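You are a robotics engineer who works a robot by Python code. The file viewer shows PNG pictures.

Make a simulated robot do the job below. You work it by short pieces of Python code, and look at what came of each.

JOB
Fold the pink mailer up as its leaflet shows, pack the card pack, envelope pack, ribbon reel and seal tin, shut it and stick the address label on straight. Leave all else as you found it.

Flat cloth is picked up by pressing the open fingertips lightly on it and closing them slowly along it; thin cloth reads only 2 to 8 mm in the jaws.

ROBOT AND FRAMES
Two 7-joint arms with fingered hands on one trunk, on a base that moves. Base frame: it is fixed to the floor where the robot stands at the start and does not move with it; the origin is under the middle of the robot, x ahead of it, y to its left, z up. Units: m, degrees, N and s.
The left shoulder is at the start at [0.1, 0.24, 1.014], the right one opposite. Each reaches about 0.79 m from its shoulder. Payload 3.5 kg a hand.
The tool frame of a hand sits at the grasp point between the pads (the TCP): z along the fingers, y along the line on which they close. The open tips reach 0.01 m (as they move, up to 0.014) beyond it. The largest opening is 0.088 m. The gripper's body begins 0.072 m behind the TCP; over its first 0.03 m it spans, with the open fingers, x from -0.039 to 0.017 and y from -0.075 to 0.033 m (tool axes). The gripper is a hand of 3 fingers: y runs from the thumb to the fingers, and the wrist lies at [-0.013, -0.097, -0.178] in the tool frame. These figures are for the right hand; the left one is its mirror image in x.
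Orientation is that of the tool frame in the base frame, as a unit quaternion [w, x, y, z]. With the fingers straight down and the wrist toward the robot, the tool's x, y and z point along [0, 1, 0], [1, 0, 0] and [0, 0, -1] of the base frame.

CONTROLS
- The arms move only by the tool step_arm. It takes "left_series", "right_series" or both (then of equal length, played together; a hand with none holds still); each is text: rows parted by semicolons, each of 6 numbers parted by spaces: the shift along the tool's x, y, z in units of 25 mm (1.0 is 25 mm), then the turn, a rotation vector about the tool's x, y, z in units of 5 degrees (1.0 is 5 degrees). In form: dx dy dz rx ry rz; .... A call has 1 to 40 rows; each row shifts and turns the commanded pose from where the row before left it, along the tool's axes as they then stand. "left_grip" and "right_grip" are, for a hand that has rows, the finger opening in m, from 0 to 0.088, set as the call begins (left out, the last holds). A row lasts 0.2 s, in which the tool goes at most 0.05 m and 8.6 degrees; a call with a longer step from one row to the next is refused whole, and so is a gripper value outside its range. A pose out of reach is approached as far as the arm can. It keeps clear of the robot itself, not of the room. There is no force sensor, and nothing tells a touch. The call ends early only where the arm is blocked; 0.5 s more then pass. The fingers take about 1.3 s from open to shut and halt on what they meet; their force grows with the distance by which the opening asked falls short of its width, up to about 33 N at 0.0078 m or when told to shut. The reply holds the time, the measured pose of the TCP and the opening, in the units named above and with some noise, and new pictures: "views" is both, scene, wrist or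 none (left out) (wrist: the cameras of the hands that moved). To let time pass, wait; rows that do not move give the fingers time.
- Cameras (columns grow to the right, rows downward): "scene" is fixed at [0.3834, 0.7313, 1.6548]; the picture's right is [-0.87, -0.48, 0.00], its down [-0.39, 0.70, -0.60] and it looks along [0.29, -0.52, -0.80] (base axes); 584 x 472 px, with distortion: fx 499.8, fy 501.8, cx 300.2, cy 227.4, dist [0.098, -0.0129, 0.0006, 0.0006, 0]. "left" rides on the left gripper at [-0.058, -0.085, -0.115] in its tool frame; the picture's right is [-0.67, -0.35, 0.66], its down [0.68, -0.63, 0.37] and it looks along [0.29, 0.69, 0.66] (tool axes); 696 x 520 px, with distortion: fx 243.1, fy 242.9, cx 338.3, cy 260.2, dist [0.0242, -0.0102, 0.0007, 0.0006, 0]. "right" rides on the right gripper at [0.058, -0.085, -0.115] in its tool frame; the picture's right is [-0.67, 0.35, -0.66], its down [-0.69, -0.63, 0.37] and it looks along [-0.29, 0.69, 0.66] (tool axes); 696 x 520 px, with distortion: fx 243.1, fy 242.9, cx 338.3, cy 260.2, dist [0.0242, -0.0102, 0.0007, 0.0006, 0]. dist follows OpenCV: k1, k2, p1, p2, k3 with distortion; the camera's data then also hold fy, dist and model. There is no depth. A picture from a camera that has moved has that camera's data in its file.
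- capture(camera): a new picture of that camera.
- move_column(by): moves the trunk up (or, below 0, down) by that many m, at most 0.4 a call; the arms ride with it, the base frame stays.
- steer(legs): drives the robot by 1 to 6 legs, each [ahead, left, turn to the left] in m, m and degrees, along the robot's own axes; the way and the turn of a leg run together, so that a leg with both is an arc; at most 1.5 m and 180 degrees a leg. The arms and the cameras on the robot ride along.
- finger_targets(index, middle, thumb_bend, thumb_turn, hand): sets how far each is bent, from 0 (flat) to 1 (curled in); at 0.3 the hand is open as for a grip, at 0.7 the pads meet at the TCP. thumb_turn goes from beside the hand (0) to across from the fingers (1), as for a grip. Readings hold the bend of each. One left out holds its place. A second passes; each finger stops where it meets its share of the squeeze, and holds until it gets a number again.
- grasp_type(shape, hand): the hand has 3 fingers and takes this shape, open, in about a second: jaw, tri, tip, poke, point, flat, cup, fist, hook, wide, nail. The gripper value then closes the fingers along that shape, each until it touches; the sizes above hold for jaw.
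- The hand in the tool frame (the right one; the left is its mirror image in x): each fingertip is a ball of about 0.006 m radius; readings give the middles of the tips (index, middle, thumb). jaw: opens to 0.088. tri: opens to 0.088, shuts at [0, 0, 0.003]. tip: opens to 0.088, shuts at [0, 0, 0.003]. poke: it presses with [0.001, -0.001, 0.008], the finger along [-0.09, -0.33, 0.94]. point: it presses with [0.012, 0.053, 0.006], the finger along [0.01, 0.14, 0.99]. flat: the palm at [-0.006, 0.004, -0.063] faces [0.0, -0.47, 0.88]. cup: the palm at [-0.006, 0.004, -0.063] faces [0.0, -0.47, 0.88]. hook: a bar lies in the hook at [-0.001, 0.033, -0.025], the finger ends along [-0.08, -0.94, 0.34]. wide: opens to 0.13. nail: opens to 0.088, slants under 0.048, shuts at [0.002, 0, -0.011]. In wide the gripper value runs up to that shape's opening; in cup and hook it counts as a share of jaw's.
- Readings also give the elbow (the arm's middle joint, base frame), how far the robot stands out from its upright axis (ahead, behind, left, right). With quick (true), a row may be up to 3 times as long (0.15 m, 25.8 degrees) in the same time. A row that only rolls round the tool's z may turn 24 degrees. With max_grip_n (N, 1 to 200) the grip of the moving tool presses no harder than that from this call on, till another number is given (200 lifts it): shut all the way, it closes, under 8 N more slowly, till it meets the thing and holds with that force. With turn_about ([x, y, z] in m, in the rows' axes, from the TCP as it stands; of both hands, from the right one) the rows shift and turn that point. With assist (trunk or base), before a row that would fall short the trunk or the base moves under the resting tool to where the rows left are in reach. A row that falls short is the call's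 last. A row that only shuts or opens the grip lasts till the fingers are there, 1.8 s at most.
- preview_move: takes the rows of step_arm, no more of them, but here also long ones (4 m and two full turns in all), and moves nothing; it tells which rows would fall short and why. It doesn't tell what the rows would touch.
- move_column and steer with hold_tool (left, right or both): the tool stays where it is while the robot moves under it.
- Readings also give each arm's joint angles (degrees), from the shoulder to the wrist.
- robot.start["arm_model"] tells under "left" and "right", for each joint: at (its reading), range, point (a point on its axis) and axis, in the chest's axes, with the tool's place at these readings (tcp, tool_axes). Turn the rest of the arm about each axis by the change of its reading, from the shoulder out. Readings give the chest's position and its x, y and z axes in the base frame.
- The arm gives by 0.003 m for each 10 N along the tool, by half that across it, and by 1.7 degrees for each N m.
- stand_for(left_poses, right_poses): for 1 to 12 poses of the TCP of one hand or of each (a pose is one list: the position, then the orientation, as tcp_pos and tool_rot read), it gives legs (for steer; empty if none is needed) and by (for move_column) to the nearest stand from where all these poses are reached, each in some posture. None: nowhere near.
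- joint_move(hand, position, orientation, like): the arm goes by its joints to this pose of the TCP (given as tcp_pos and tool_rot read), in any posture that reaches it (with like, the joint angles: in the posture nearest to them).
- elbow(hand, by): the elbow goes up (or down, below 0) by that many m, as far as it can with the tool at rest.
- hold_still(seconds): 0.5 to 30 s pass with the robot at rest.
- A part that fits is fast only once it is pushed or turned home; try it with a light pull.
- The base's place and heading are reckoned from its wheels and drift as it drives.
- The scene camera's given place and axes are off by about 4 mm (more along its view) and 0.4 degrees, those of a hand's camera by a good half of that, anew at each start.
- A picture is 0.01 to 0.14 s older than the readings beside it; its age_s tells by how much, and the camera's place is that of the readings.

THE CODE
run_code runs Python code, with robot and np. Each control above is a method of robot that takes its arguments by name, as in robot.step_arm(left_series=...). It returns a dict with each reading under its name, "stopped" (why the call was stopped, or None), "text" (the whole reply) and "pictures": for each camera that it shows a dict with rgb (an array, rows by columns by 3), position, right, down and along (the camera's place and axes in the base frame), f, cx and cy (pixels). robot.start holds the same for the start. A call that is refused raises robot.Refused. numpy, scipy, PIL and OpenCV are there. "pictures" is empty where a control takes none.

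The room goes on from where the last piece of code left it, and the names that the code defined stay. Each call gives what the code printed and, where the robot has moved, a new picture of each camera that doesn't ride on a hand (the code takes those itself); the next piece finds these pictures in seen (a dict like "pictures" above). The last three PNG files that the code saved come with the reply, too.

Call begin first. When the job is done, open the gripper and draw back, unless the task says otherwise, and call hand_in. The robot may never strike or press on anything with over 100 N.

Request:
begin()

```text
The code runs in /workdir/runs/start0.
clock: 0.0
left_tcp_pos: [0.4217, 0.3703, 1.0229]
left_tool_rot: [0.0, 0.708, 0.707, -0.001]
left_width: 0.0875
left_shape: jaw
left_bend: [0.3, 0.3, 0.3, 0.97]
left_fingertips: [[-0.0057, 0.0494, 0.0022], [0.0092, 0.0497, 0.0027], [0.0, -0.0505, 0.0013]]
left_joint angles: [2.0, 94.4, 55.1, 124.8, 128.8, -110.4, 74.4]
left_elbow: [0.1322, 0.5394, 1.053]
right_tcp_pos: [0.4043, -0.0261, 1.0661]
right_tool_rot: [0.0, 0.707, 0.707, 0.0]
right_width: 0.0875
right_shape: jaw
right_bend: [0.3, 0.3, 0.3, 0.97]
right_fingertips: [[0.0046, 0.049, 0.0017], [-0.0097, 0.0496, 0.0031], [-0.0001, -0.05, 0.0011]]
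right_joint angles: [144.2, 55.7, -73.8, 122.6, -119.8, 114.7, -118.9]
right_elbow: [0.3289, -0.3274, 1.2397]
trunk travel left (down, up): [-0.114, 0.341]
robot x, y, heading: [0.0003, 0.0031, 0.1]
stands out: [0.485, 0.239, 0.606, 0.382]
chest position: [0.0641, 0.0025, 1.0245]
chest axes: [[0.9528, -0.0004, -0.3034], [0.0, 1.0, -0.0013], [0.3034, 0.0012, 0.9528]]
at 0 s; pictures: scene
```

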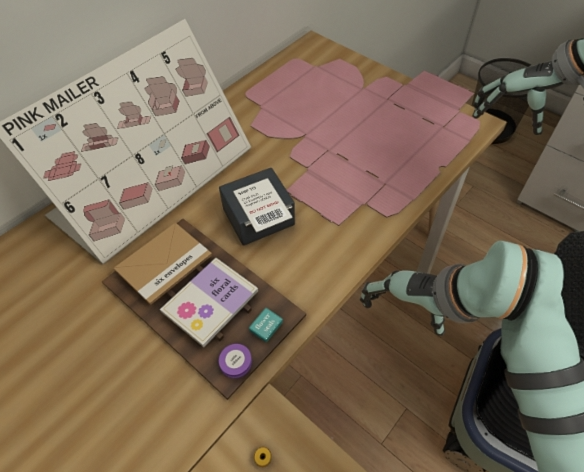

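```python
import pickle
from PIL import Image
print(robot.start.keys())
print(robot.start['arm_model'])
for k,v in robot.start['pictures'].items(): print(k,{a:b for a,b in v.items() if a!='rgb'})
def save(p,name,s=1,crop=None):
    im=Image.fromarray(p['rgb'])
    if crop: im=im.crop(crop)
    if s!=1: im=im.resize((int(im.width*s),int(im.height*s)),Image.LANCZOS)
    im.save(name)
l=robot.capture(camera='left'); r=robot.capture(camera='right')
print(l['text'])
save(l['pictures']['left'],'l.png',1.5);save(r['pictures']['right'],'r.png',1.5)
save(robot.start['pictures']['scene'],'s.png',4,(0,10,270,280))
```

```text
dict_keys(['stopped', 'text', 'clock', 'left_tcp_pos', 'left_tool_rot', 'left_width', 'left_shape', 'left_bend', 'left_fingertips', 'left_joint angles', 'left_elbow', 'right_tcp_pos', 'right_tool_rot', 'right_width', 'right_shape', 'right_bend', 'right_fingertips', 'right_joint angles', 'right_elbow', 'trunk travel left (down, up)', 'robot x, y, heading', 'stands out', 'chest position', 'chest axes', 'pictures', 'arm_model'])
{'left': {'at': [2.0, 94.39, 55.09, 124.8, 128.84, -110.41, 74.37], 'range': [[-66.0, 170.0], [-23.0, 147.0], [-147.0, 147.0], [2.0, 144.0], [-164.0, 164.0], [-164.0, 164.0], [-172.0, 172.0]], 'point': [[0.0362, 0.1717, 0.0006], [0.0368, 0.2391, 0.0007], [0.0375, 0.3292, 0.0077], [0.0546, 0.5373, 0.0483], [0.104, 0.5026, 0.1229], [0.1895, 0.3809, 0.248], [0.2345, 0.381, 0.2164]], 'axis': [[0.0014, -0.955, -0.2967], [0.9993, -0.01, 0.0368], [-0.0071, -0.9969, -0.0778], [0.8409, 0.0362, -0.5399], [-0.4403, 0.6259, -0.6438], [-0.8891, -0.2321, -0.3945], [-0.8177, -0.0011, 0.5757]], 'slides': [False, False, False, False, False, False, False], 'tcp': [0.3363, 0.3685, 0.1085], 'tool_axes': [[0.0003, 1.0, 0.0023], [0.9518, -0.001, 0.3066], [0.3066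, 0.0021, -0.9518]]}, 'right': {'at': [144.25, 55.67, -73.81, 122.59, -119.76, 114.65, -118.88], 'range': [[-66.0, 170.0], [-23.0, 147.0], [-147.0, 147.0], [2.0, 144.0], [-164.0, 164.0], [-164.0, 164.0], [-172.0, 172.0]], 'point': [[0.0363, -0.1743, 0.0002], [0.0478, -0.2311, 0.0346], [0.0889, -0.2679, 0.1062], [0.1883, -0.3275, 0.2846], [0.1882, -0.2331, 0.3017], [0.1604, -0.0415, 0.2841], [0.2053, -0.0414, 0.2523]], 'axis': [[-0.0006, -0.9557, 0.2944], [0.8135, -0.1717, -0.5556], [0.4548, -0.4075, 0.7919], [-0.8823, -0.0853, 0.4629], [-0.1429, 0.9856, -0.0909], [-0.0293, 0.4195, -0.9073], [0.8168, 0.0017, -0.5769]], 'slides': [False, False, False, False, False, False, False], 'tcp': [0.3069, -0.0285, 0.1443], 'tool_axes': [[-0.0011, 1.0, 0.0015], [0.9523, 0.0005, 0.3052], [0.3052, 0.0018, -0.9523]]}}
scene {'position': array([0.3834, 0.7313, 1.6548]), 'right': array([-0.8748, -0.4844,  0.    ]), 'down': array([-0.3878,  0.7003, -0.5993]), 'along': array([ 0.2903, -0.5243, -0.8005]), 'f': 499.8, 'cx': 300.2, 'cy': 227.4, 'fy': 501.8, 'dist': array([ 0.098 , -0.0129,  0.0006,  0.0006,  0.    ]), 'model': 'radial', 'age_s': 0.068}
right {'position': array([0.3198, 0.0322, 1.1815]), 'right': array([ 0.3499, -0.669 ,  0.6558]), 'down': array([-0.6293, -0.6864, -0.3645]), 'along': array([ 0.6939, -0.2852, -0.6612]), 'f': 243.1, 'cx': 338.3, 'cy': 260.2, 'fy': 242.9, 'dist': array([ 0.0242, -0.0102,  0.0007,  0.0006,  0.    ]), 'model': 'radial', 'age_s': 0.04}
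left {'position': array([0.3379, 0.3136, 1.138 ]), 'right': array([-0.35  , -0.6702, -0.6544]), 'down': array([-0.6284,  0.6861, -0.3665]), 'along': array([ 0.6947,  0.283 , -0.6613]), 'f': 243.1, 'cx': 338.3, 'cy': 260.2, 'fy': 242.9, 'dist': array([ 0.0242, -0.0102,  0.0007,  0.0006,  0.    ]), 'model': 'radial', 'age_s': 0.035}
taken
at 0 s; pictures: l.png, r.png, s.png
```

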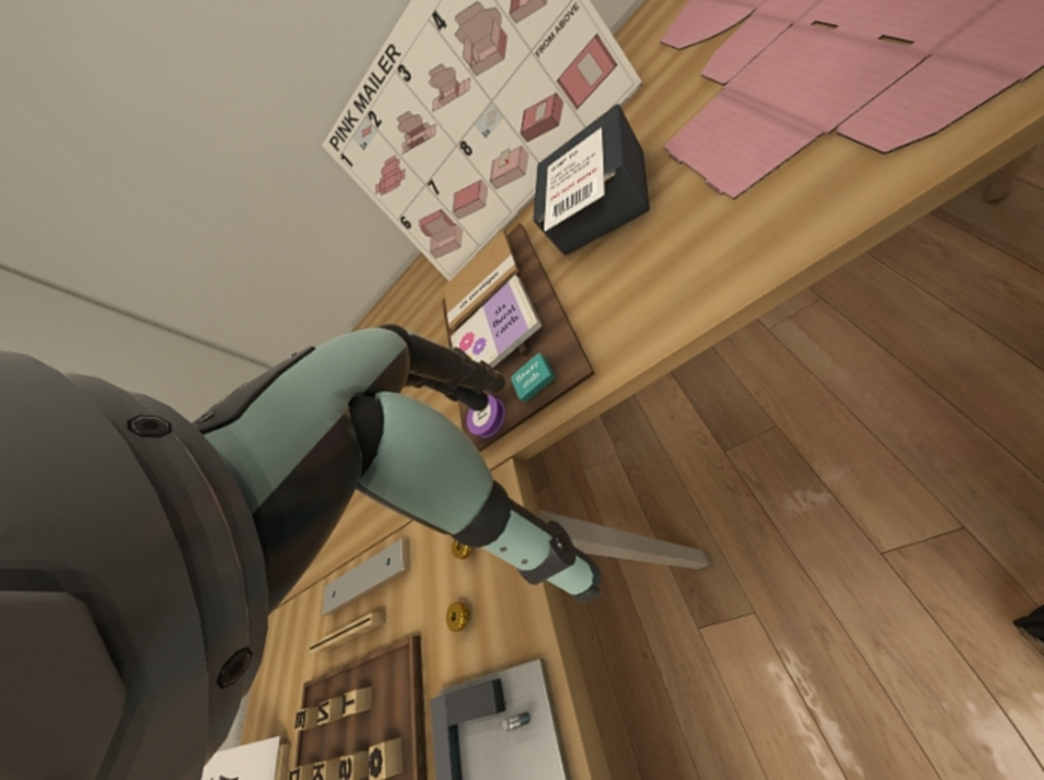

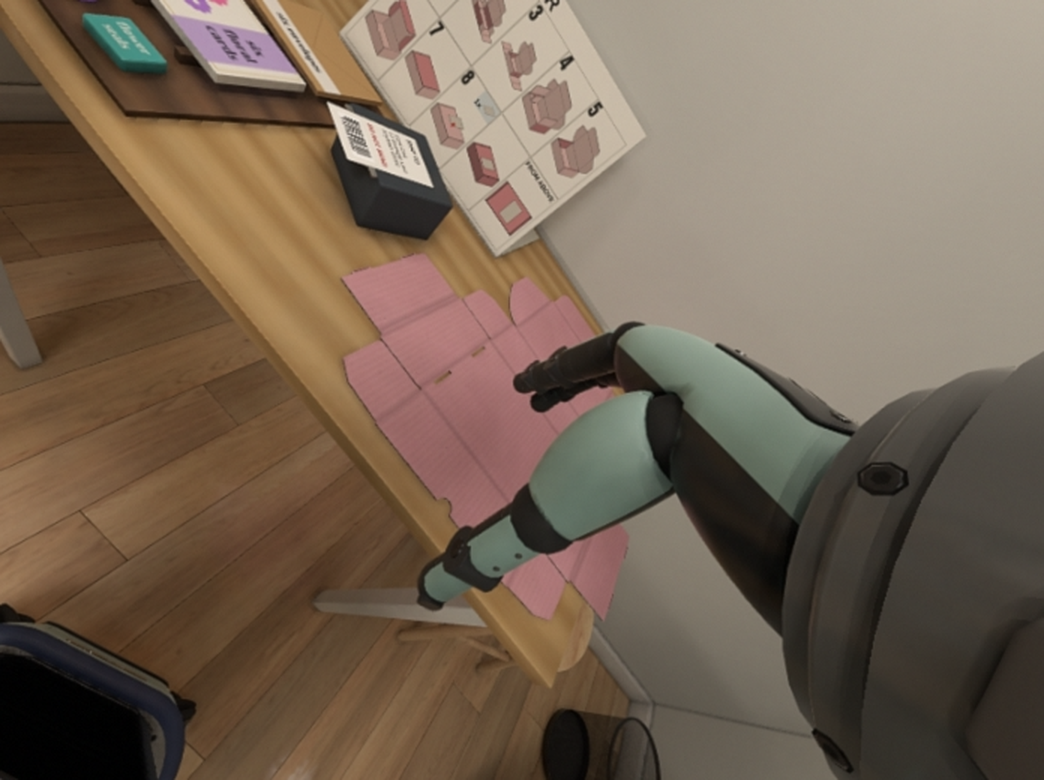

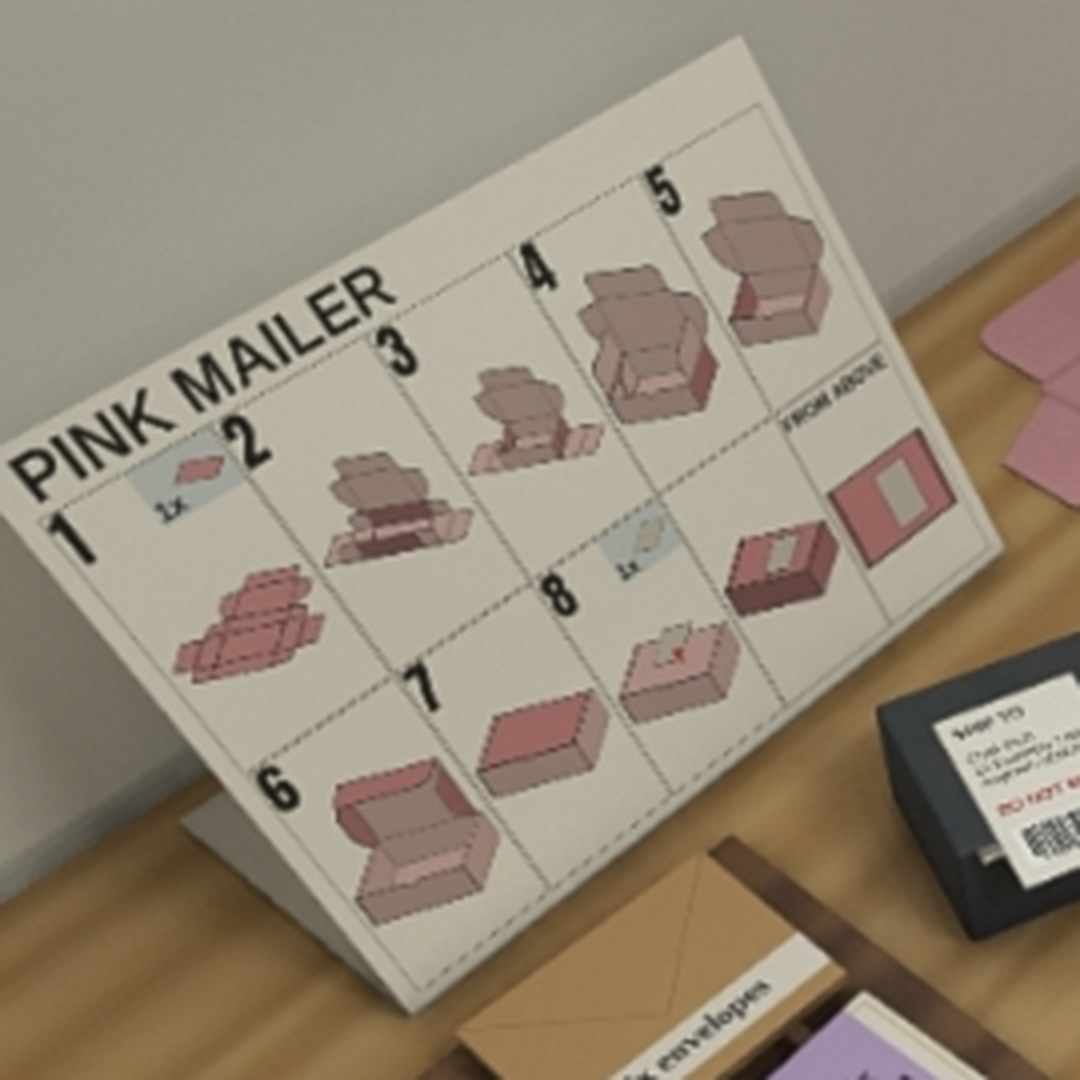

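```python
import cv2, time
from scipy.spatial.transform import Rotation as Rot
from scipy.optimize import least_squares
np.set_printoptions(precision=4,suppress=True,linewidth=160)
def Kof(p): return np.array([[p['f'],0,p['cx']],[0,p.get('fy',p['f']),p['cy']],[0,0,1.]])
def Rof(p): return np.array([p['right'],p['down'],p['along']],float)
def proj(p,X):
    X=np.atleast_2d(np.array(X,float)); Xc=(X-p['position'])@Rof(p).T
    uv,_=cv2.projectPoints(Xc,np.zeros(3),np.zeros(3),Kof(p),np.array(p['dist'],float))
    return uv.reshape(-1,2)
def ray(p,uv):
    n=cv2.undistortPoints(np.array(uv,float).reshape(-1,1,2),Kof(p),np.array(p['dist'],float)).reshape(-1,2)
    d=np.c_[n,np.ones(len(n))]@Rof(p); return d/np.linalg.norm(d,axis=1)[:,None]
def onz(p,uv,z):
    d=ray(p,uv); t=(z-p['position'][2])/d[:,2]; return p['position']+d*t[:,None]
def tri(obs):
    A=np.zeros((3,3));b=np.zeros(3)
    for p,uv in obs:
        d=ray(p,uv)[0];M=np.eye(3)-np.outer(d,d);A+=M;b+=M@p['position']
    X=np.linalg.solve(A,b)
    return X,[np.round(proj(p,X)[0]-uv,1) for p,uv in obs]
from PIL import ImageDraw
def zoom(p,name,crop,s,grid=20,pts=None,lines=None):
    im=Image.fromarray(p['rgb']).crop(crop); im=im.resize((int(im.width*s),int(im.height*s)),Image.BICUBIC)
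    d=ImageDraw.Draw(im)
    f=lambda u,v:((u+0.5-crop[0])*s,(v+0.5-crop[1])*s)
    if grid:
        for u in range((crop[0]//grid+1)*grid,crop[2],grid):
            x=f(u,0)[0]; d.line([(x,0),(x,8)],fill=(255,255,0)); d.text((x+2,8),str(u),fill=(255,255,0))
            for v in range((crop[1]//grid+1)*grid,crop[3],grid):
                y=f(u,v)[1]; d.line([(x-2,y),(x+2,y)],fill=(0,255,255));d.line([(x,y-2),(x,y+2)],fill=(0,255,255))
        for v in range((crop[1]//grid+1)*grid,crop[3],grid):
            y=f(0,v)[1]; d.line([(0,y),(8,y)],fill=(255,255,0)); d.text((10,y-5),str(v),fill=(255,255,0))
    if pts is not None:
        for uv in proj(p,pts):
            x,y=f(*uv); d.ellipse([x-3,y-3,x+3,y+3],outline=(0,255,0))
    if lines is not None:
        for L in lines:
            L=np.array(L,float); P=np.concatenate([np.linspace(L[i],L[i+1],8) for i in range(len(L)-1)])
            d.line([f(*uv) for uv in proj(p,P)],fill=(0,255,0))
    im.save(name)
S0=robot.start['pictures']['scene'];L0=l['pictures']['left'];R0=r['pictures']['right']
zoom(S0,'s.png',(230,20,510,250),4)
zoom(R0,'r.png',(200,150,440,430),4)
zoom(L0,'l.png',(340,0,696,200),3)
```

```text
at 0 s; pictures: s.png, r.png, l.png
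```

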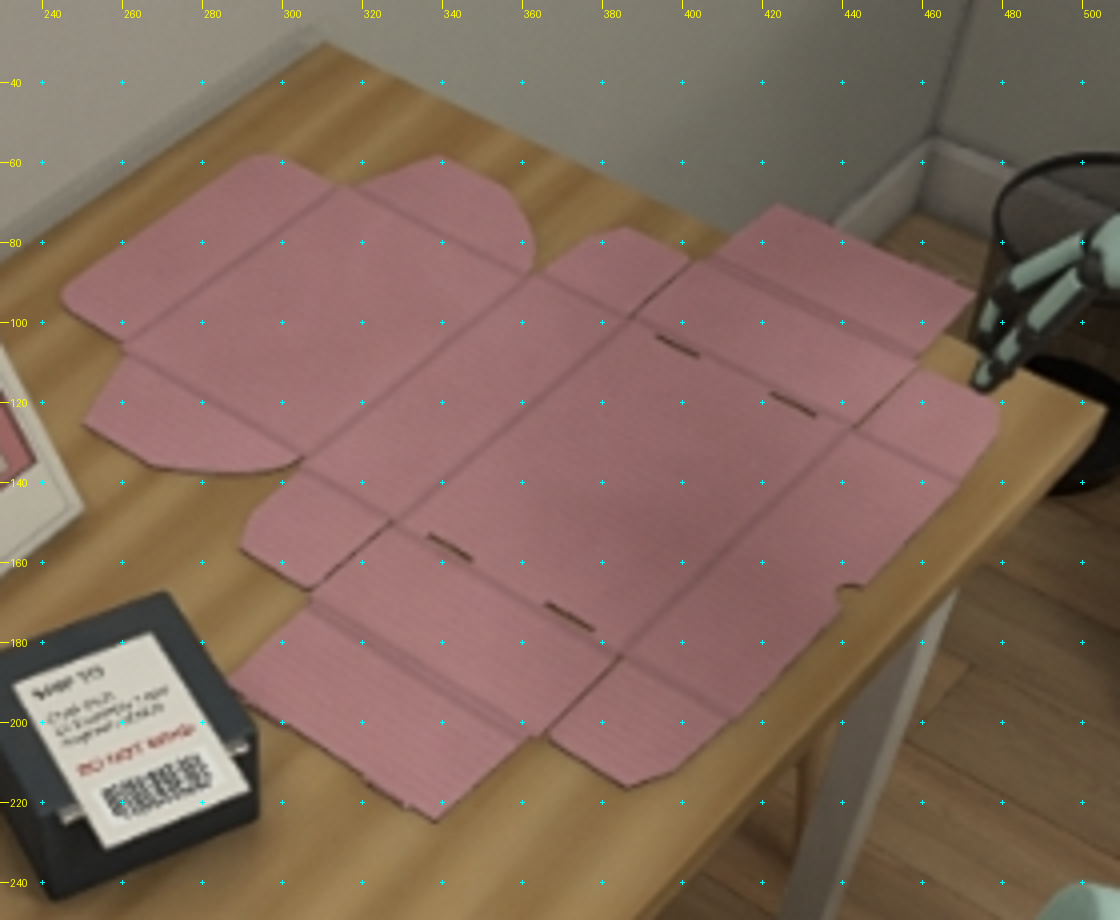

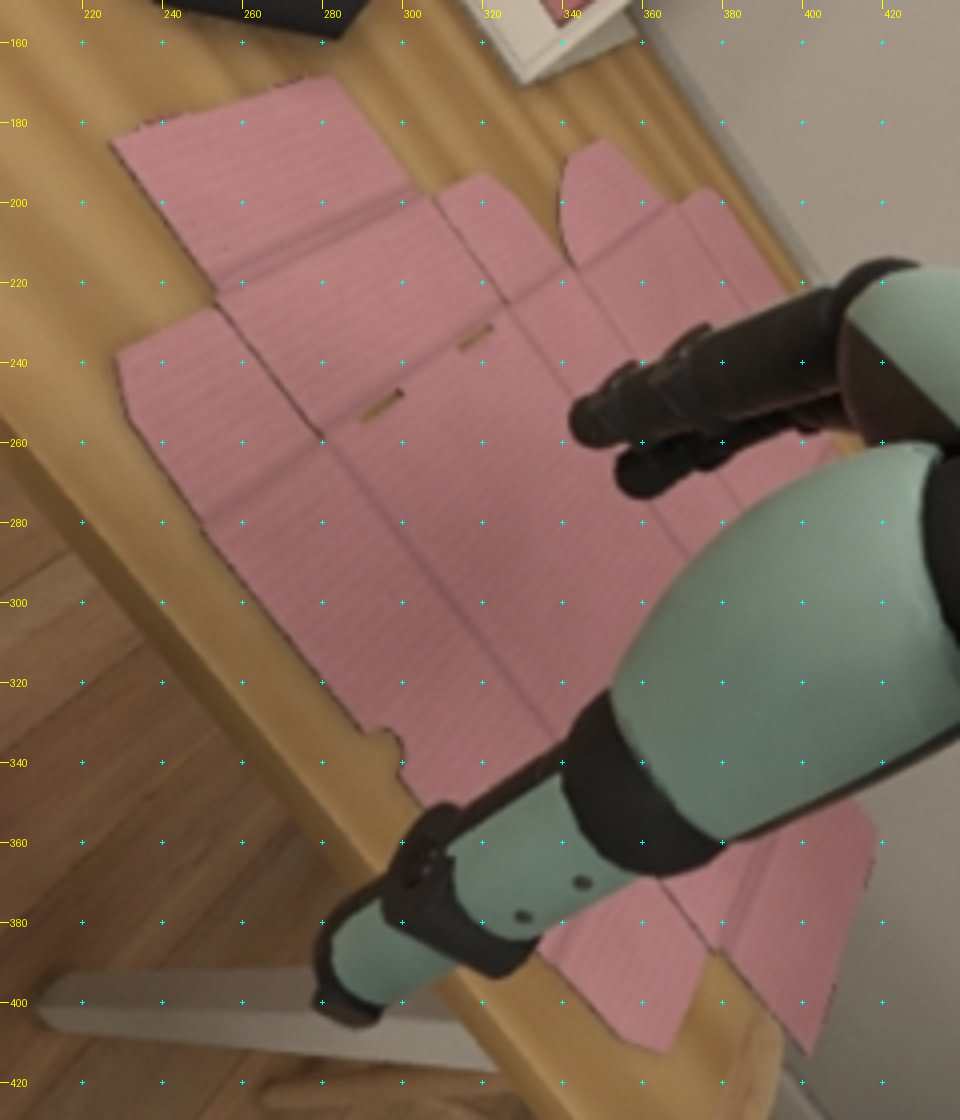

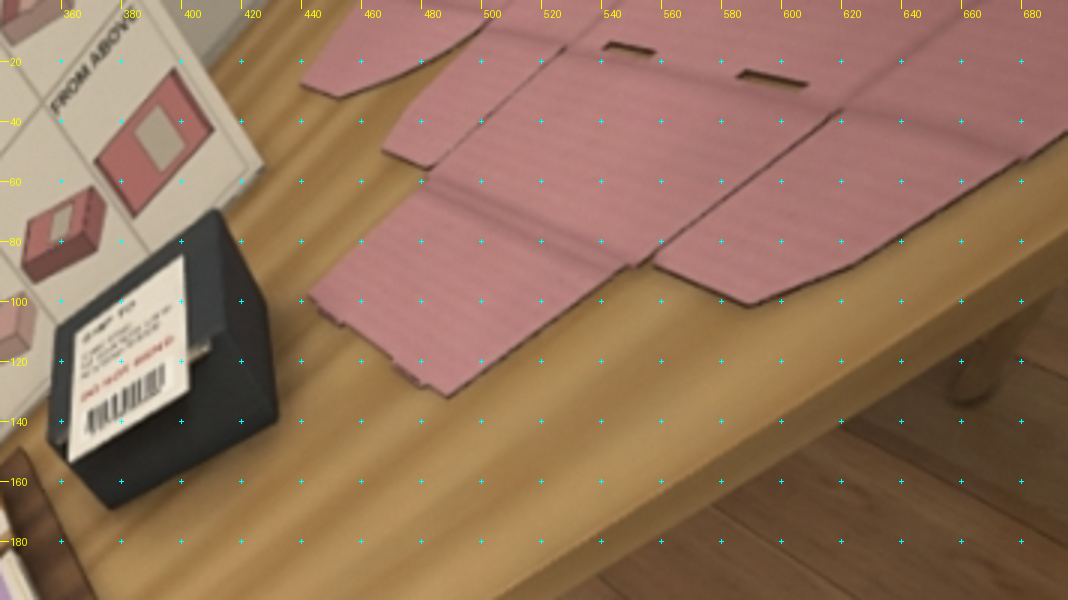

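```python
obs={
'Lflap_front':[(S0,(338.5,225)),(R0,(227,185)),(L0,(489,132))],
'Lflap_back':[(S0,(286,191)),(R0,(283,168.5)),(L0,(442,98))],
'floorFL':[(S0,(385,183.5)),(R0,(280,258)),(L0,(620,36))],
'floorBL':[(S0,(327.5,149.5)),(R0,(326.5,225)),(L0,(528.5,15))],
'tabFL':[(S0,(386.5,216.5)),(R0,(228.5,238)),(L0,(589.5,101.5))],
'Rflap_front':[(S0,(473.5,93)),(R0,(401.5,413))],
}
for k,o in obs.items(): print(k,*tri(o))
```

```text
Lflap_front [0.627  0.1352 0.8198] [array([-2.3, -3.1]), array([-3.5, -1.1]), array([3.9, 0.6])]
Lflap_back [0.7707 0.1051 0.8202] [array([-1.8, -3.7]), array([-3.5, -1.1]), array([3.1, 0.1])]
floorFL [ 0.5867 -0.0152  0.8231] [array([-2.2, -2.6]), array([-3.1, -0.5]), array([ 5.9, -0.9])]
floorBL [ 0.7449 -0.0481  0.824 ] [array([-1.2, -2.4]), array([-2.2, -0.8]), array([ 3.6, -0.8])]
tabFL [0.5486 0.067  0.8202] [array([-2.8, -2.8]), array([-3.6, -0.5]), array([6.3, 0. ])]
Rflap_front [ 0.5044 -0.3836  0.8388] [array([ 0.3, -1.5]), array([-1.9, -0.2])]
at 0 s; pictures: none, as the robot has not moved
```

```python
pts={'floorFL':(385,183.5),'floorBL':(327.5,149.5),'floorFR':(442.5,126),'floorBR':(386.5,99),'frontwall_L':(413,199.5),'frontwall_R':(470,140),
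'lidhinge_L':(305.5,133.5),'lidhinge_R':(363,87.5),'lidfront_L':(260.5,106),'lidfront_R':(316,66),'flap_L':(244.5,94),'flap_R':(297,57.5),
'Lflap_f':(338.5,225),'Lflap_b':(286,191),'Rflap_f':(473.5,93),'Rflap_b':(424,70),'tblFR':(506,121),'tblBR':(310.5,30),'tblF':(388,249),
'tblF2':(272,378),'leafBL':(104,263),'leafBR':(250.5,147)}
for k,v in pts.items(): print(k,onz(S0,v,0.82)[0])
state={}
def upd(o):
    state.update({k:v for k,v in o.items() if k not in('pictures','text')})
    return o
upd(robot.start)
def q2R(q): return Rot.from_quat([q[1],q[2],q[3],q[0]]).as_matrix()
def R2q(R):
    x,y,z,w=Rot.from_matrix(R).as_quat(); return [w,x,y,z]
def meas(h): return np.array(state[h+'_tcp_pos'],float),q2R(state[h+'_tool_rot'])
cmd={h:meas(h) for h in('left','right')}
print(cmd)
print(robot.start['text'])
```

```text
floorFL [ 0.58   -0.0131  0.82  ]
floorBL [ 0.7405 -0.0462  0.82  ]
floorFR [ 0.5326 -0.2504  0.82  ]
floorBR [ 0.6911 -0.279   0.82  ]
frontwall_L [0.509  0.0005 0.82  ]
frontwall_R [ 0.4599 -0.2345  0.82  ]
lidhinge_L [ 0.8118 -0.0688  0.82  ]
lidhinge_R [ 0.7629 -0.292   0.82  ]
lidfront_L [ 0.9592 -0.1012  0.82  ]
lidfront_R [ 0.9128 -0.3131  0.82  ]
flap_L [ 1.0195 -0.1206  0.82  ]
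flap_R [ 0.9763 -0.321   0.82  ]
Lflap_f [0.6191 0.1402 0.82  ]
Lflap_b [0.7619 0.1123 0.82  ]
Rflap_f [ 0.5061 -0.4034  0.82  ]
Rflap_b [ 0.6504 -0.4343  0.82  ]
tblFR [ 0.4055 -0.3378  0.82  ]
tblBR [ 1.0052 -0.4531  0.82  ]
tblF [0.5052 0.1462 0.82  ]
tblF2 [0.5744 0.4848 0.82  ]
leafBL [0.9798 0.446  0.82  ]
leafBR [0.9034 0.0346 0.82  ]
{'left': (array([0.4217, 0.3703, 1.0229]), array([[ 0.0014,  1.    , -0.0014],
       [ 1.    , -0.0014, -0.0014],
       [-0.0014, -0.0014, -1.    ]])), 'right': (array([ 0.4043, -0.0261,  1.0661]), array([[ 0.,  1.,  0.],
       [ 1.,  0.,  0.],
       [ 0.,  0., -1.]]))}
clock: 0.0
left_tcp_pos: [0.4217, 0.3703, 1.0229]
left_tool_rot: [0.0, 0.708, 0.707, -0.001]
left_width: 0.0875
left_shape: jaw
left_bend: [0.3, 0.3, 0.3, 0.97]
left_fingertips: [[-0.0057, 0.0494, 0.0022], [0.0092, 0.0497, 0.0027], [0.0, -0.0505, 0.0013]]
left_joint angles: [2.0, 94.4, 55.1, 124.8, 128.8, -110.4, 74.4]
left_elbow: [0.1322, 0.5394, 1.053]
right_tcp_pos: [0.4043, -0.0261, 1.0661]
right_tool_rot: [0.0, 0.707, 0.707, 0.0]
right_width: 0.0875
right_shape: jaw
right_bend: [0.3, 0.3, 0.3, 0.97]
right_fingertips: [[0.0046, 0.049, 0.0017], [-0.0097, 0.0496, 0.0031], [-0.0001, -0.05, 0.0011]]
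right_joint angles: [144.2, 55.7, -73.8, 122.6, -119.8, 114.7, -118.9]
right_elbow: [0.3289, -0.3274, 1.2397]
trunk travel left (down, up): [-0.114, 0.341]
robot x, y, heading: [0.0003, 0.0031, 0.1]
stands out: [0.485, 0.239, 0.606, 0.382]
chest position: [0.0641, 0.0025, 1.0245]
chest axes: [[0.9528, -0.0004, -0.3034], [0.0, 1.0, -0.0013], [0.3034, 0.0012, 0.9528]]
at 0 s; pictures: none, as the robot has not moved
```

```python
from scipy.spatial.transform import Slerp
def Rz(a): return Rot.from_euler('z',a,degrees=True).as_matrix()
def Ry(a): return Rot.from_euler('y',a,degrees=True).as_matrix()
def Rx(a): return Rot.from_euler('x',a,degrees=True).as_matrix()
def Rax(ax,a): ax=np.array(ax,float); return Rot.from_rotvec(ax/np.linalg.norm(ax)*np.radians(a)).as_matrix()
RD=np.array([[0,1,0],[1,0,0],[0,0,-1.]])
def dense(start,wps,step,ang):
    out=[];p0,R0_=start
    for p1,R1 in wps:
        p1=np.array(p1,float); rv=Rot.from_matrix(R0_.T@R1).as_rotvec()
        n=max(1,int(np.ceil(max(np.linalg.norm(p1-p0)/step,np.degrees(np.linalg.norm(rv))/ang)-1e-6)))
        for i in range(1,n+1): out.append((p0+(p1-p0)*i/n,R0_@Rot.from_rotvec(rv*i/n).as_matrix()))
        p0,R0_=p1,R1
    return out
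def torows(start,poses):
    rows=[];p0,Ra=start
    for p1,Rb in poses:
        d=Ra.T@(p1-p0)/0.025; rv=np.degrees(Rot.from_matrix(Ra.T@Rb).as_rotvec())/5
        rows.append(' '.join('%.4f'%v for v in list(d)+list(rv))); p0,Ra=p1,Rb
    return '; '.join(rows)
def report(h):
    p,R=meas(h);pc,Rc=cmd[h]
    print(h,'at',p,'err mm',np.round((p-pc)*1000,1),'rot err',np.round(np.degrees(Rot.from_matrix(R@Rc.T).as_rotvec()),1),'w',state[h+'_width'],'q',state[h+'_joint angles'])
pics={}
def play(L=None,Rr=None,lg=None,rg=None,views=None,quiet=False,**kw):
    # L,Rr dense pose lists
    n=max(len(L or []),len(Rr or []))
    if L: L=L+[L[-1]]*(n-len(L))
    if Rr: Rr=Rr+[Rr[-1]]*(n-len(Rr))
    for i in range(0,n,40):
        a=dict(kw)
        if L:
            a['left_series']=torows(cmd['left'],L[i:i+40])
            if lg is not None and i==0:a['left_grip']=lg
        if Rr:
            a['right_series']=torows(cmd['right'],Rr[i:i+40])
            if rg is not None and i==0:a['right_grip']=rg
        if views and i+40>=n:a['views']=views
        o=upd(robot.step_arm(**a)); pics.update(o['pictures'])
        if L: cmd['left']=L[i:i+40][-1]
        if Rr: cmd['right']=Rr[i:i+40][-1]
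        if o['stopped']:
            print('STOPPED',o['stopped']); print(o['text'][:600])
            for h,s in(('left',L),('right',Rr)):
                if s: report(h); cmd[h]=meas(h)
            return o
    if not quiet:
        if L: report('left')
        if Rr: report('right')
    return o
def go(h,wps,step=0.03,ang=7,grip=None,**kw):
    P=dense(cmd[h],wps,step,ang)
    return play(L=P,lg=grip,**kw) if h=='left' else play(Rr=P,rg=grip,**kw)
def prev(h,wps):
    o=robot.preview_move(**{h+'_series':torows(cmd[h],dense(cmd[h],wps,0.1,20))}); print(o['text']); return o
def cap(c):
    o=robot.capture(camera=c); pics[c]=o['pictures'][c]; return pics[c]
o=prev('left',[((0.74,0.26,1.02),Rz(-35)@RD)])
print(o.keys())
```

```text
every row is in reach
left fingertips at the last pose, as now bent (base frame): [[0.775, 0.228, 1.02], [0.784, 0.239, 1.019], [0.697, 0.289, 1.021]]
dict_keys(['stopped', 'text', 'every row is in reach', 'left fingertips at the last pose, as now bent (base frame)', 'pictures'])
at 0 s; pictures: scene
```

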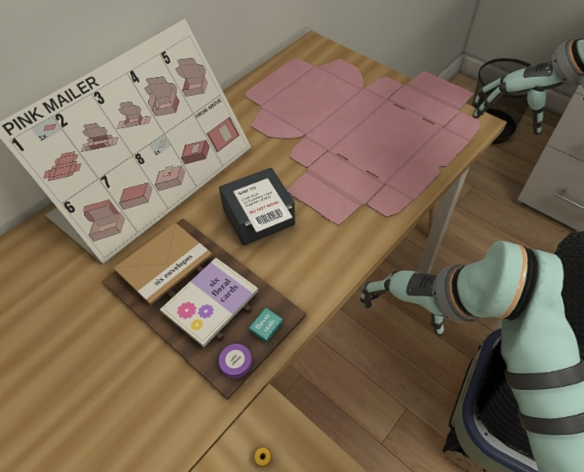

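```python
o=go('left',[((0.78,0.26,1.0),Rz(-35)@RD)],views='both')
L1=pics['left'];save(L1,'l.png',2)
print(o['text'])
```

```text
STOPPED stopped in row 1 (right hand): the arm was blocked (arm near the robot's body); the commanded pose is now the measured one
clock: 1.1
left_tcp_pos: [0.4214, 0.3706, 1.0232]
left_tool_rot: [0.001, 0.708, 0.707, -0.001]
left_width: 0.0875
left_shape: jaw
left_bend: [0.3, 0.3, 0.3, 0.97]
left_fingertips: [[-0.0057, 0.0494, 0.0022], [0.0092, 0.0497, 0.0027], [0.0, -0.0505, 0.0013]]
left_joint angles: [14.8, 91.3, 46.8, 125.0, 132.0, -118.7, 79.0]
left_elbow: [0.1496, 0.5377, 1.033]
right_tcp_pos: [0.4042, -0.0265, 1.0664]
right_tool_rot: [0.001, 0.707, 0.707, -0.001]
right_width: 0.0876
right_shape: jaw
right_bend: [0.3, 0.3, 0.3, 0.97]
right_fingertips: [[0.0046, 0.049, 0.0017], [-0.0097, 0.0496, 0.0031], [-0.0001, -
left at [0.4214 0.3706 1.0232] err mm [-358.6  110.6   23.2] rot err [-0.2  0.  34.9] w 0.0875 q [14.8, 91.3, 46.8, 125.0, 132.0, -118.7, 79.0]
clock: 1.1
left_tcp_pos: [0.4214, 0.3706, 1.0232]
left_tool_rot: [0.001, 0.708, 0.707, -0.001]
left_width: 0.0875
left_shape: jaw
left_bend: [0.3, 0.3, 0.3, 0.97]
left_fingertips: [[-0.0057, 0.0494, 0.0022], [0.0092, 0.0497, 0.0027], [0.0, -0.0505, 0.0013]]
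left_joint angles: [14.8, 91.3, 46.8, 125.0, 132.0, -118.7, 79.0]
left_elbow: [0.1496, 0.5377, 1.033]
right_tcp_pos: [0.4042, -0.0265, 1.0664]
right_tool_rot: [0.001, 0.707, 0.707, -0.001]
right_width: 0.0876
right_shape: jaw
right_bend: [0.3, 0.3, 0.3, 0.97]
right_fingertips: [[0.0046, 0.049, 0.0017], [-0.0097, 0.0496, 0.0031], [-0.0001, -0.05, 0.0011]]
right_joint angles: [144.9, 55.8, -73.7, 122.3, -119.4, 115.0, -119.4]
right_elbow: [0.3285, -0.325, 1.238]
left joints allow a turn about the tool's z of: [60.0, -90.0]
trunk travel left (down, up): [-0.11, 0.344]
robot x, y, heading: [0.0003, 0.0031, 0.1]
stands out: [0.485, 0.24, 0.607, 0.382]
chest position: [0.0649, 0.0002, 1.0223]
chest axes: [[0.9516, -0.0004, -0.3072], [0.0001, 1.0, -0.0011], [0.3072, 0.0011, 0.9516]]
stopped in row 1 (right hand): the arm was blocked (arm near the robot's body); the commanded pose is now the measured one
at 1 s; pictures: scene, l.png
```

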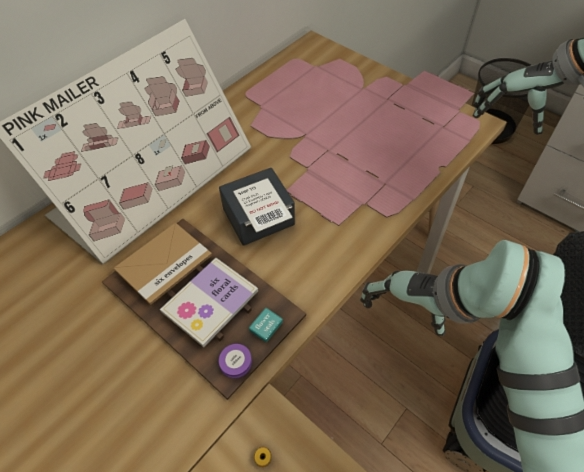

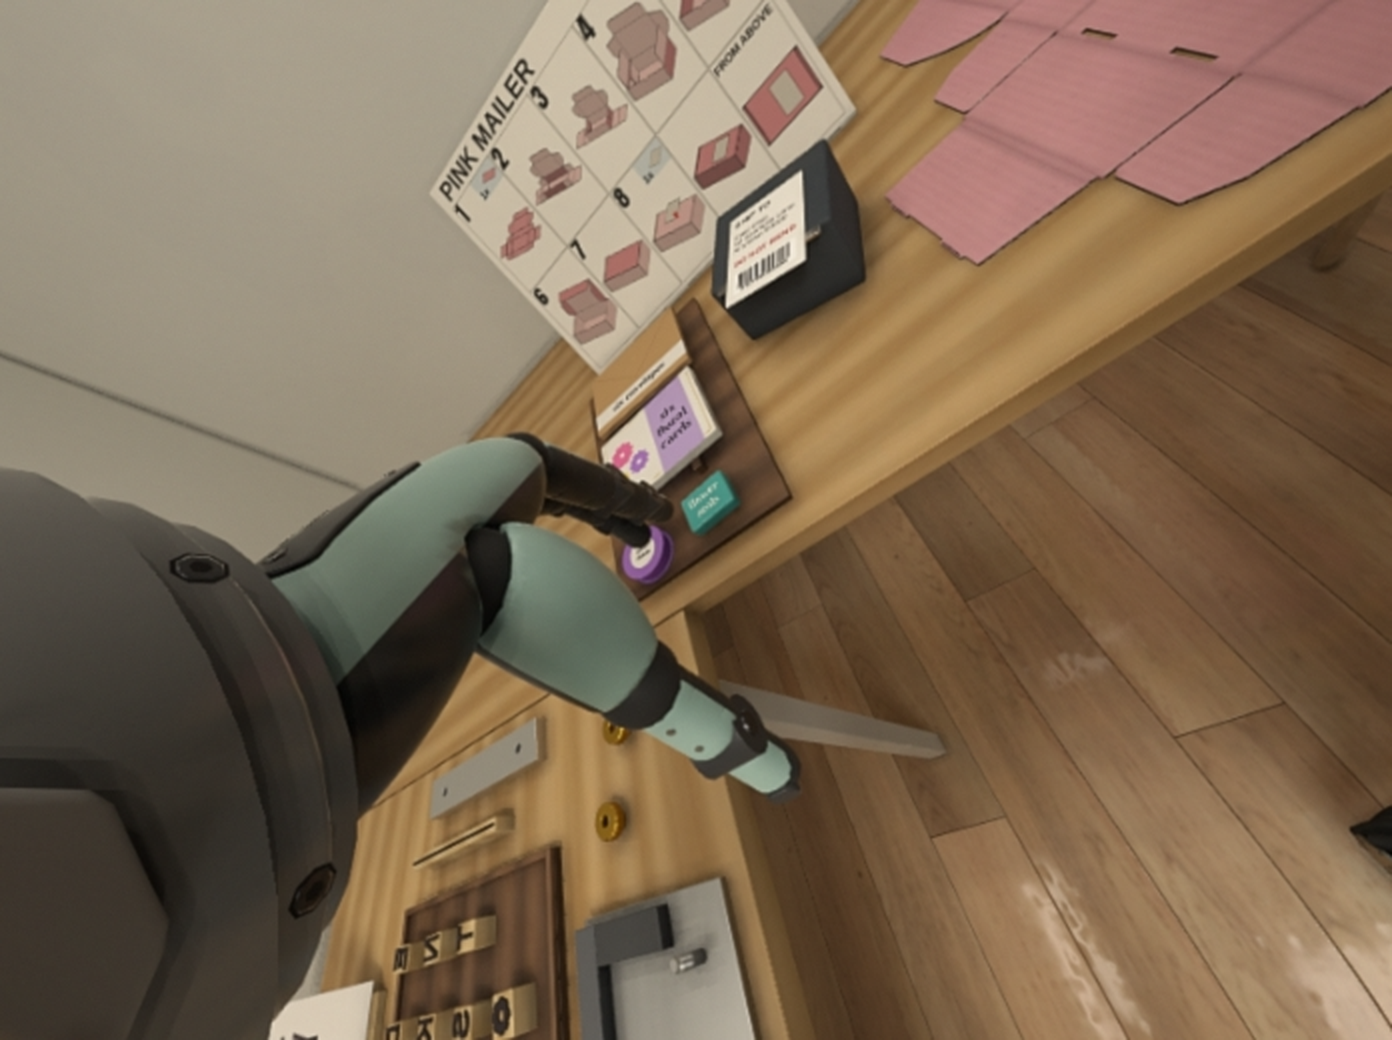

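```python
cmd['right']=meas('right')
o=go('right',[((0.52,-0.15,1.05),RD)],views='both')
R1=pics['right'];save(R1,'r.png',2)
if not o['stopped']:
    o=go('left',[((0.78,0.26,1.0),Rz(-35)@RD)],views='both')
    L1=pics['left'];save(L1,'l.png',2)
print(o['text'])
```

```text
right at [ 0.5184 -0.1516  1.0501] err mm [-1.6 -1.6  0.1] rot err [-0.1  0.1  0. ] w 0.0876 q [133.0, 76.1, -79.6, 116.8, -122.3, 101.2, -140.3]
left at [0.7658 0.2683 1.0021] err mm [-14.2   8.3   2.1] rot err [ 0.2 -0.   1.7] w 0.0876 q [111.0, 39.7, -25.0, 17.8, 93.5, -97.5, -4.7]
clock: 6.5
left_tcp_pos: [0.7658, 0.2683, 1.0021]
left_tool_rot: [-0.001, 0.88, 0.475, 0.001]
left_width: 0.0876
left_shape: jaw
left_bend: [0.3, 0.3, 0.3, 0.97]
left_fingertips: [[-0.0057, 0.0494, 0.0022], [0.0092, 0.0497, 0.0027], [0.0, -0.0505, 0.0013]]
left_joint angles: [111.0, 39.7, -25.0, 17.8, 93.5, -97.5, -4.7]
left_elbow: [0.415, 0.294, 1.0991]
left hand out of reach, approached as far as the arm can: row 13 (row 13: the arm is stretched; short by 0.018 m and 2.0 degrees)
right_tcp_pos: [0.5185, -0.1537, 1.0496]
right_tool_rot: [0.0, 0.707, 0.707, -0.001]
right_width: 0.0876
right_shape: jaw
right_bend: [0.3, 0.3, 0.3, 0.97]
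right_fingertips: [[0.0046, 0.049, 0.0017], [-0.0097, 0.0496, 0.0031], [-0.0001, -0.05, 0.0011]]
right_joint angles: [132.3, 76.2, -78.6, 117.0, -122.9, 102.0, -140.5]
right_elbow: [0.3035, -0.4253, 1.1819]
left joints allow a turn about the tool's z of: [0.0, -80.0]
trunk travel left (down, up): [-0.11, 0.344]
robot x, y, heading: [0.0003, 0.0031, 0.1]
stands out: [0.828, 0.239, 0.39, 0.49]
chest position: [0.0678, 0.0003, 1.0232]
chest axes: [[0.9513, -0.0001, -0.3082], [0.0, 1.0, -0.0002], [0.3082, 0.0002, 0.9513]]
at 6 s; pictures: scene, r.png, l.png
```

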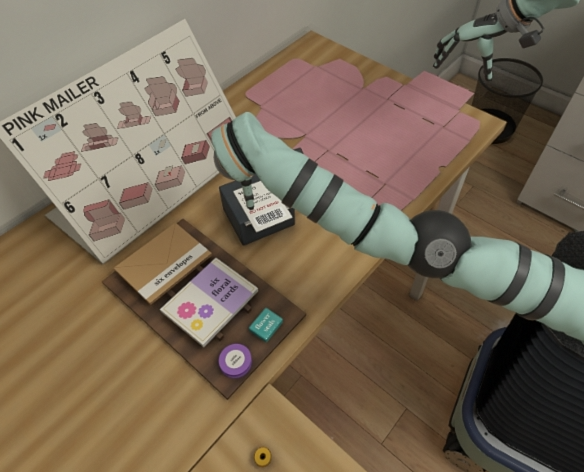

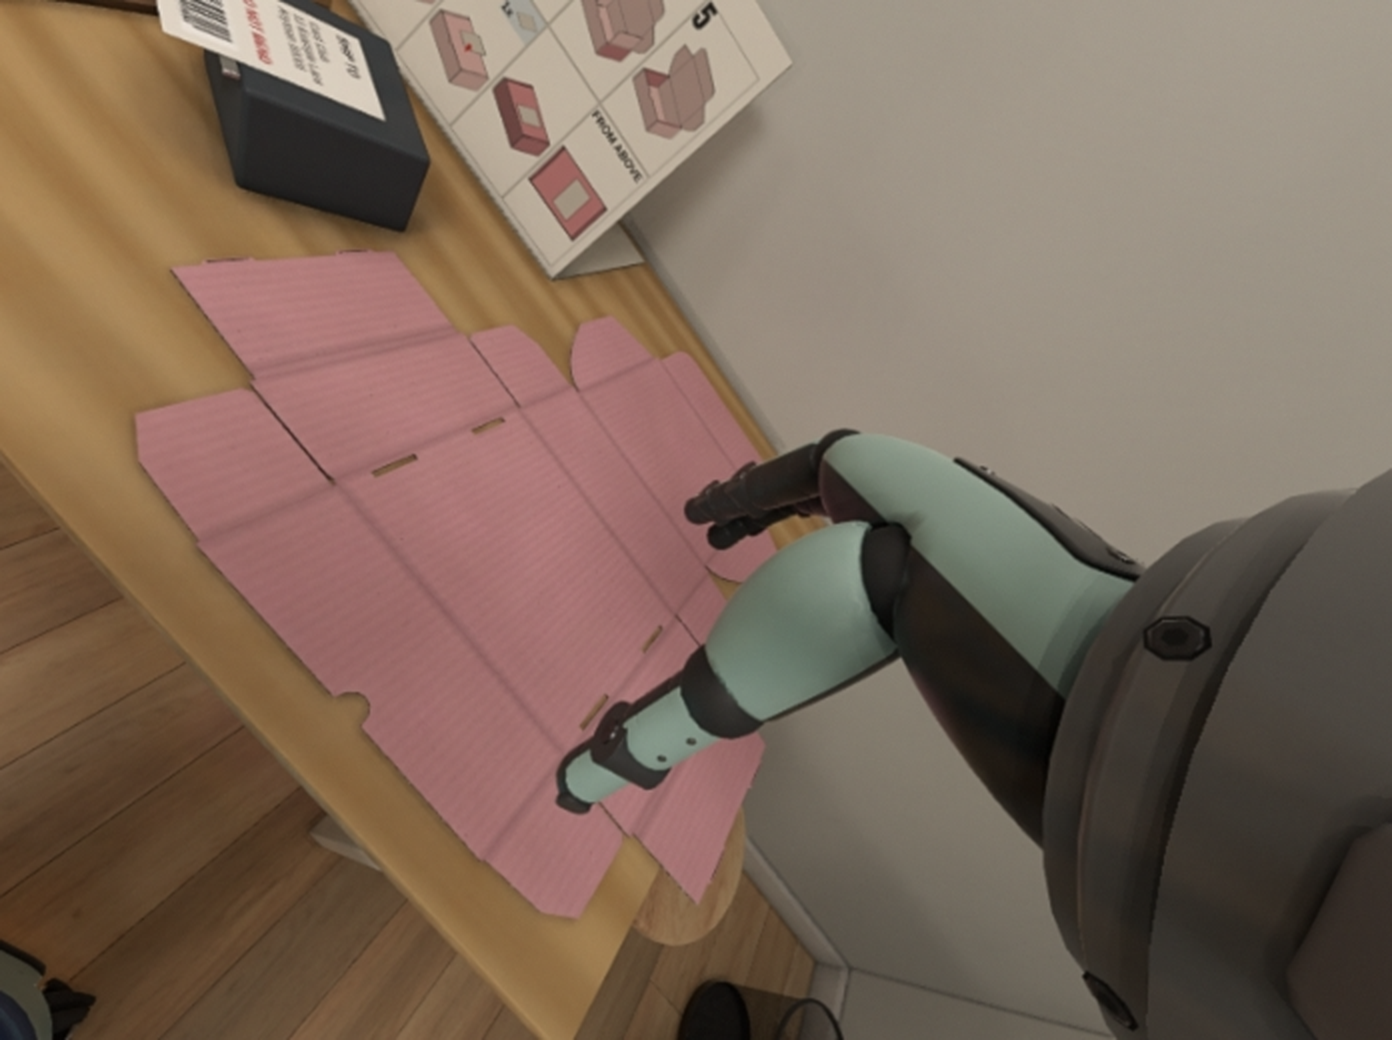

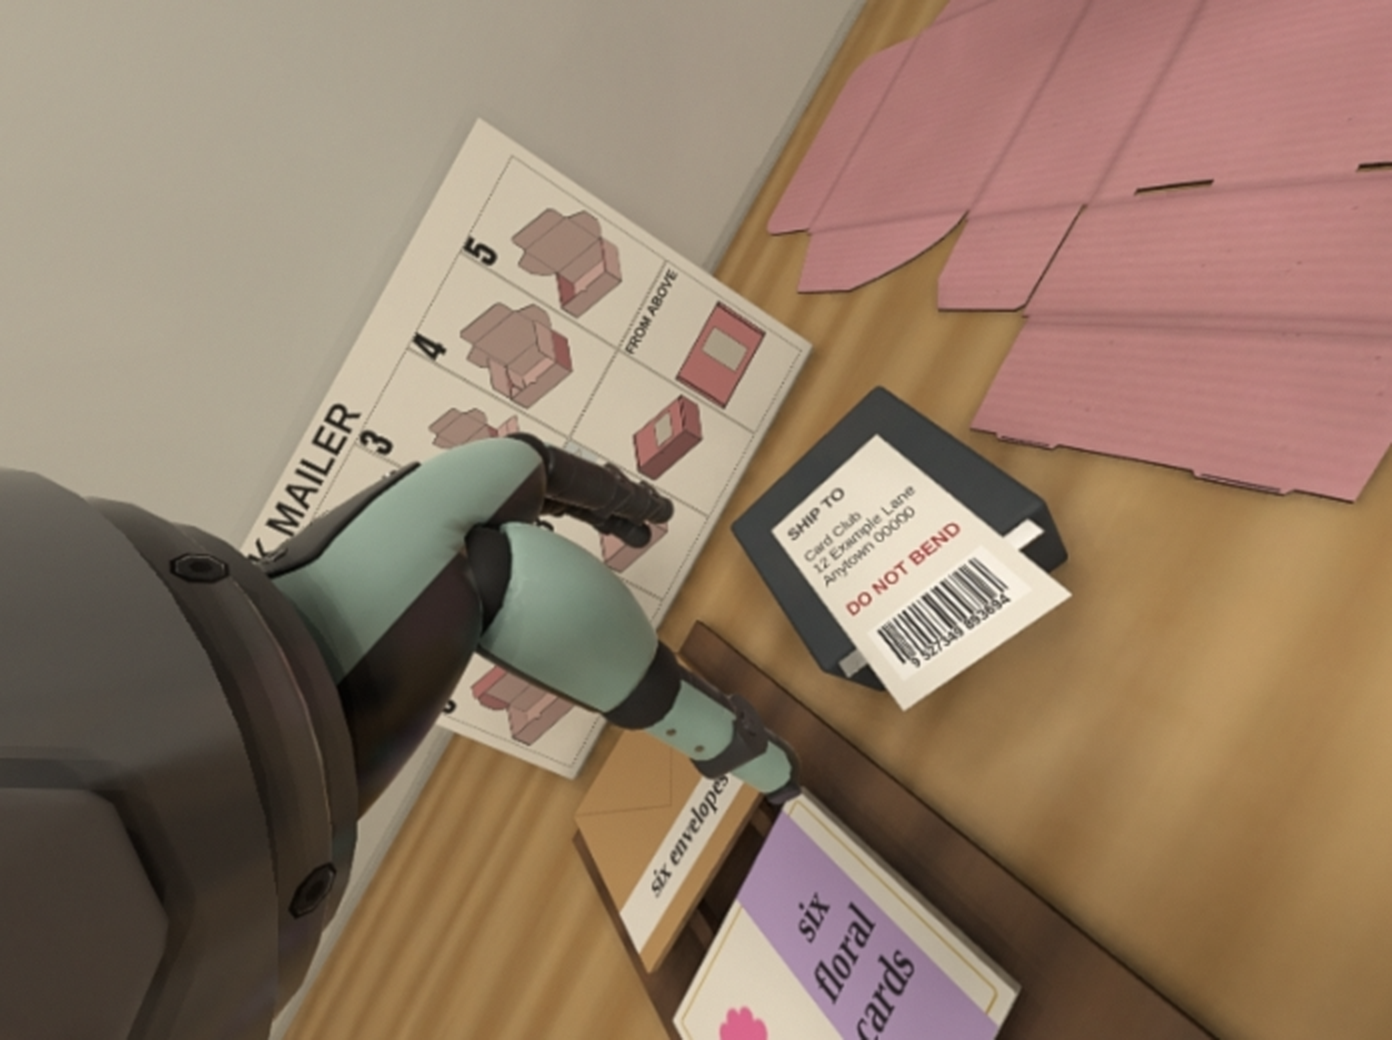

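```python
cmd['left']=meas('left')
TR,e1=tri([(S0,(185,18.5)),(L1,(239,58.5))]);BR,e2=tri([(S0,(250.5,147)),(L1,(405.5,172.5))]);BL,e3=tri([(S0,(104,263)),(L1,(286.5,389))])
print(TR,BR,BL,e1,e2,e3)
def planeview(p,O,U,V,w,h,name=None):
    uu,vv=np.meshgrid((np.arange(w)+.5)/w,(np.arange(h)+.5)/h)
    X=np.array(O)+uu[...,None]*np.array(U)+vv[...,None]*np.array(V)
    Xc=(X.reshape(-1,3)-p['position'])@Rof(p).T
    x=Xc[:,0]/Xc[:,2];y=Xc[:,1]/Xc[:,2];k1,k2,p1,p2,k3=p['dist'];r2=x*x+y*y;f=1+k1*r2+k2*r2**2
    xd=x*f+2*p1*x*y+p2*(r2+2*x*x);yd=y*f+p1*(r2+2*y*y)+2*p2*x*y
    u=p['f']*xd+p['cx'];v=p.get('fy',p['f'])*yd+p['cy'];u[(Xc[:,2]<=0)|(r2>4)]=-10
    im=cv2.remap(p['rgb'],u.reshape(h,w).astype('f4'),v.reshape(h,w).astype('f4'),cv2.INTER_CUBIC)
    if name: Image.fromarray(im).save(name)
    return im
o=go('left',[((0.76,0.33,1.0),Rz(-10)@Ry(-20)@RD)],views='both')
L2=pics['left'];save(L2,'l.png',2)
planeview(L2,BL+TR-BR,BR-BL,BR-TR,1500,1000,'a.png')
planeview(L1,BL+TR-BR,BR-BL,BR-TR,1500,1000,'b.png');
```

```text
[1.0452 0.0132 1.0857] [0.876  0.0688 0.8672] [0.9879 0.4423 0.8193] [array([ 0.2, -0.2]), array([-0.1,  0.4])] [array([ 0.5, -1.8]), array([0.4, 2.9])] [array([-1.8, -2.9]), array([2.8, 2.8])]
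left at [0.7566 0.3269 1.001 ] err mm [-3.4 -3.1  1. ] rot err [-0.1 -0.  -0.2] w 0.0876 q [80.8, 57.1, -17.3, 71.3, 79.1, -80.5, 30.0]
at 9 s; pictures: scene, l.png, a.png, b.png
```

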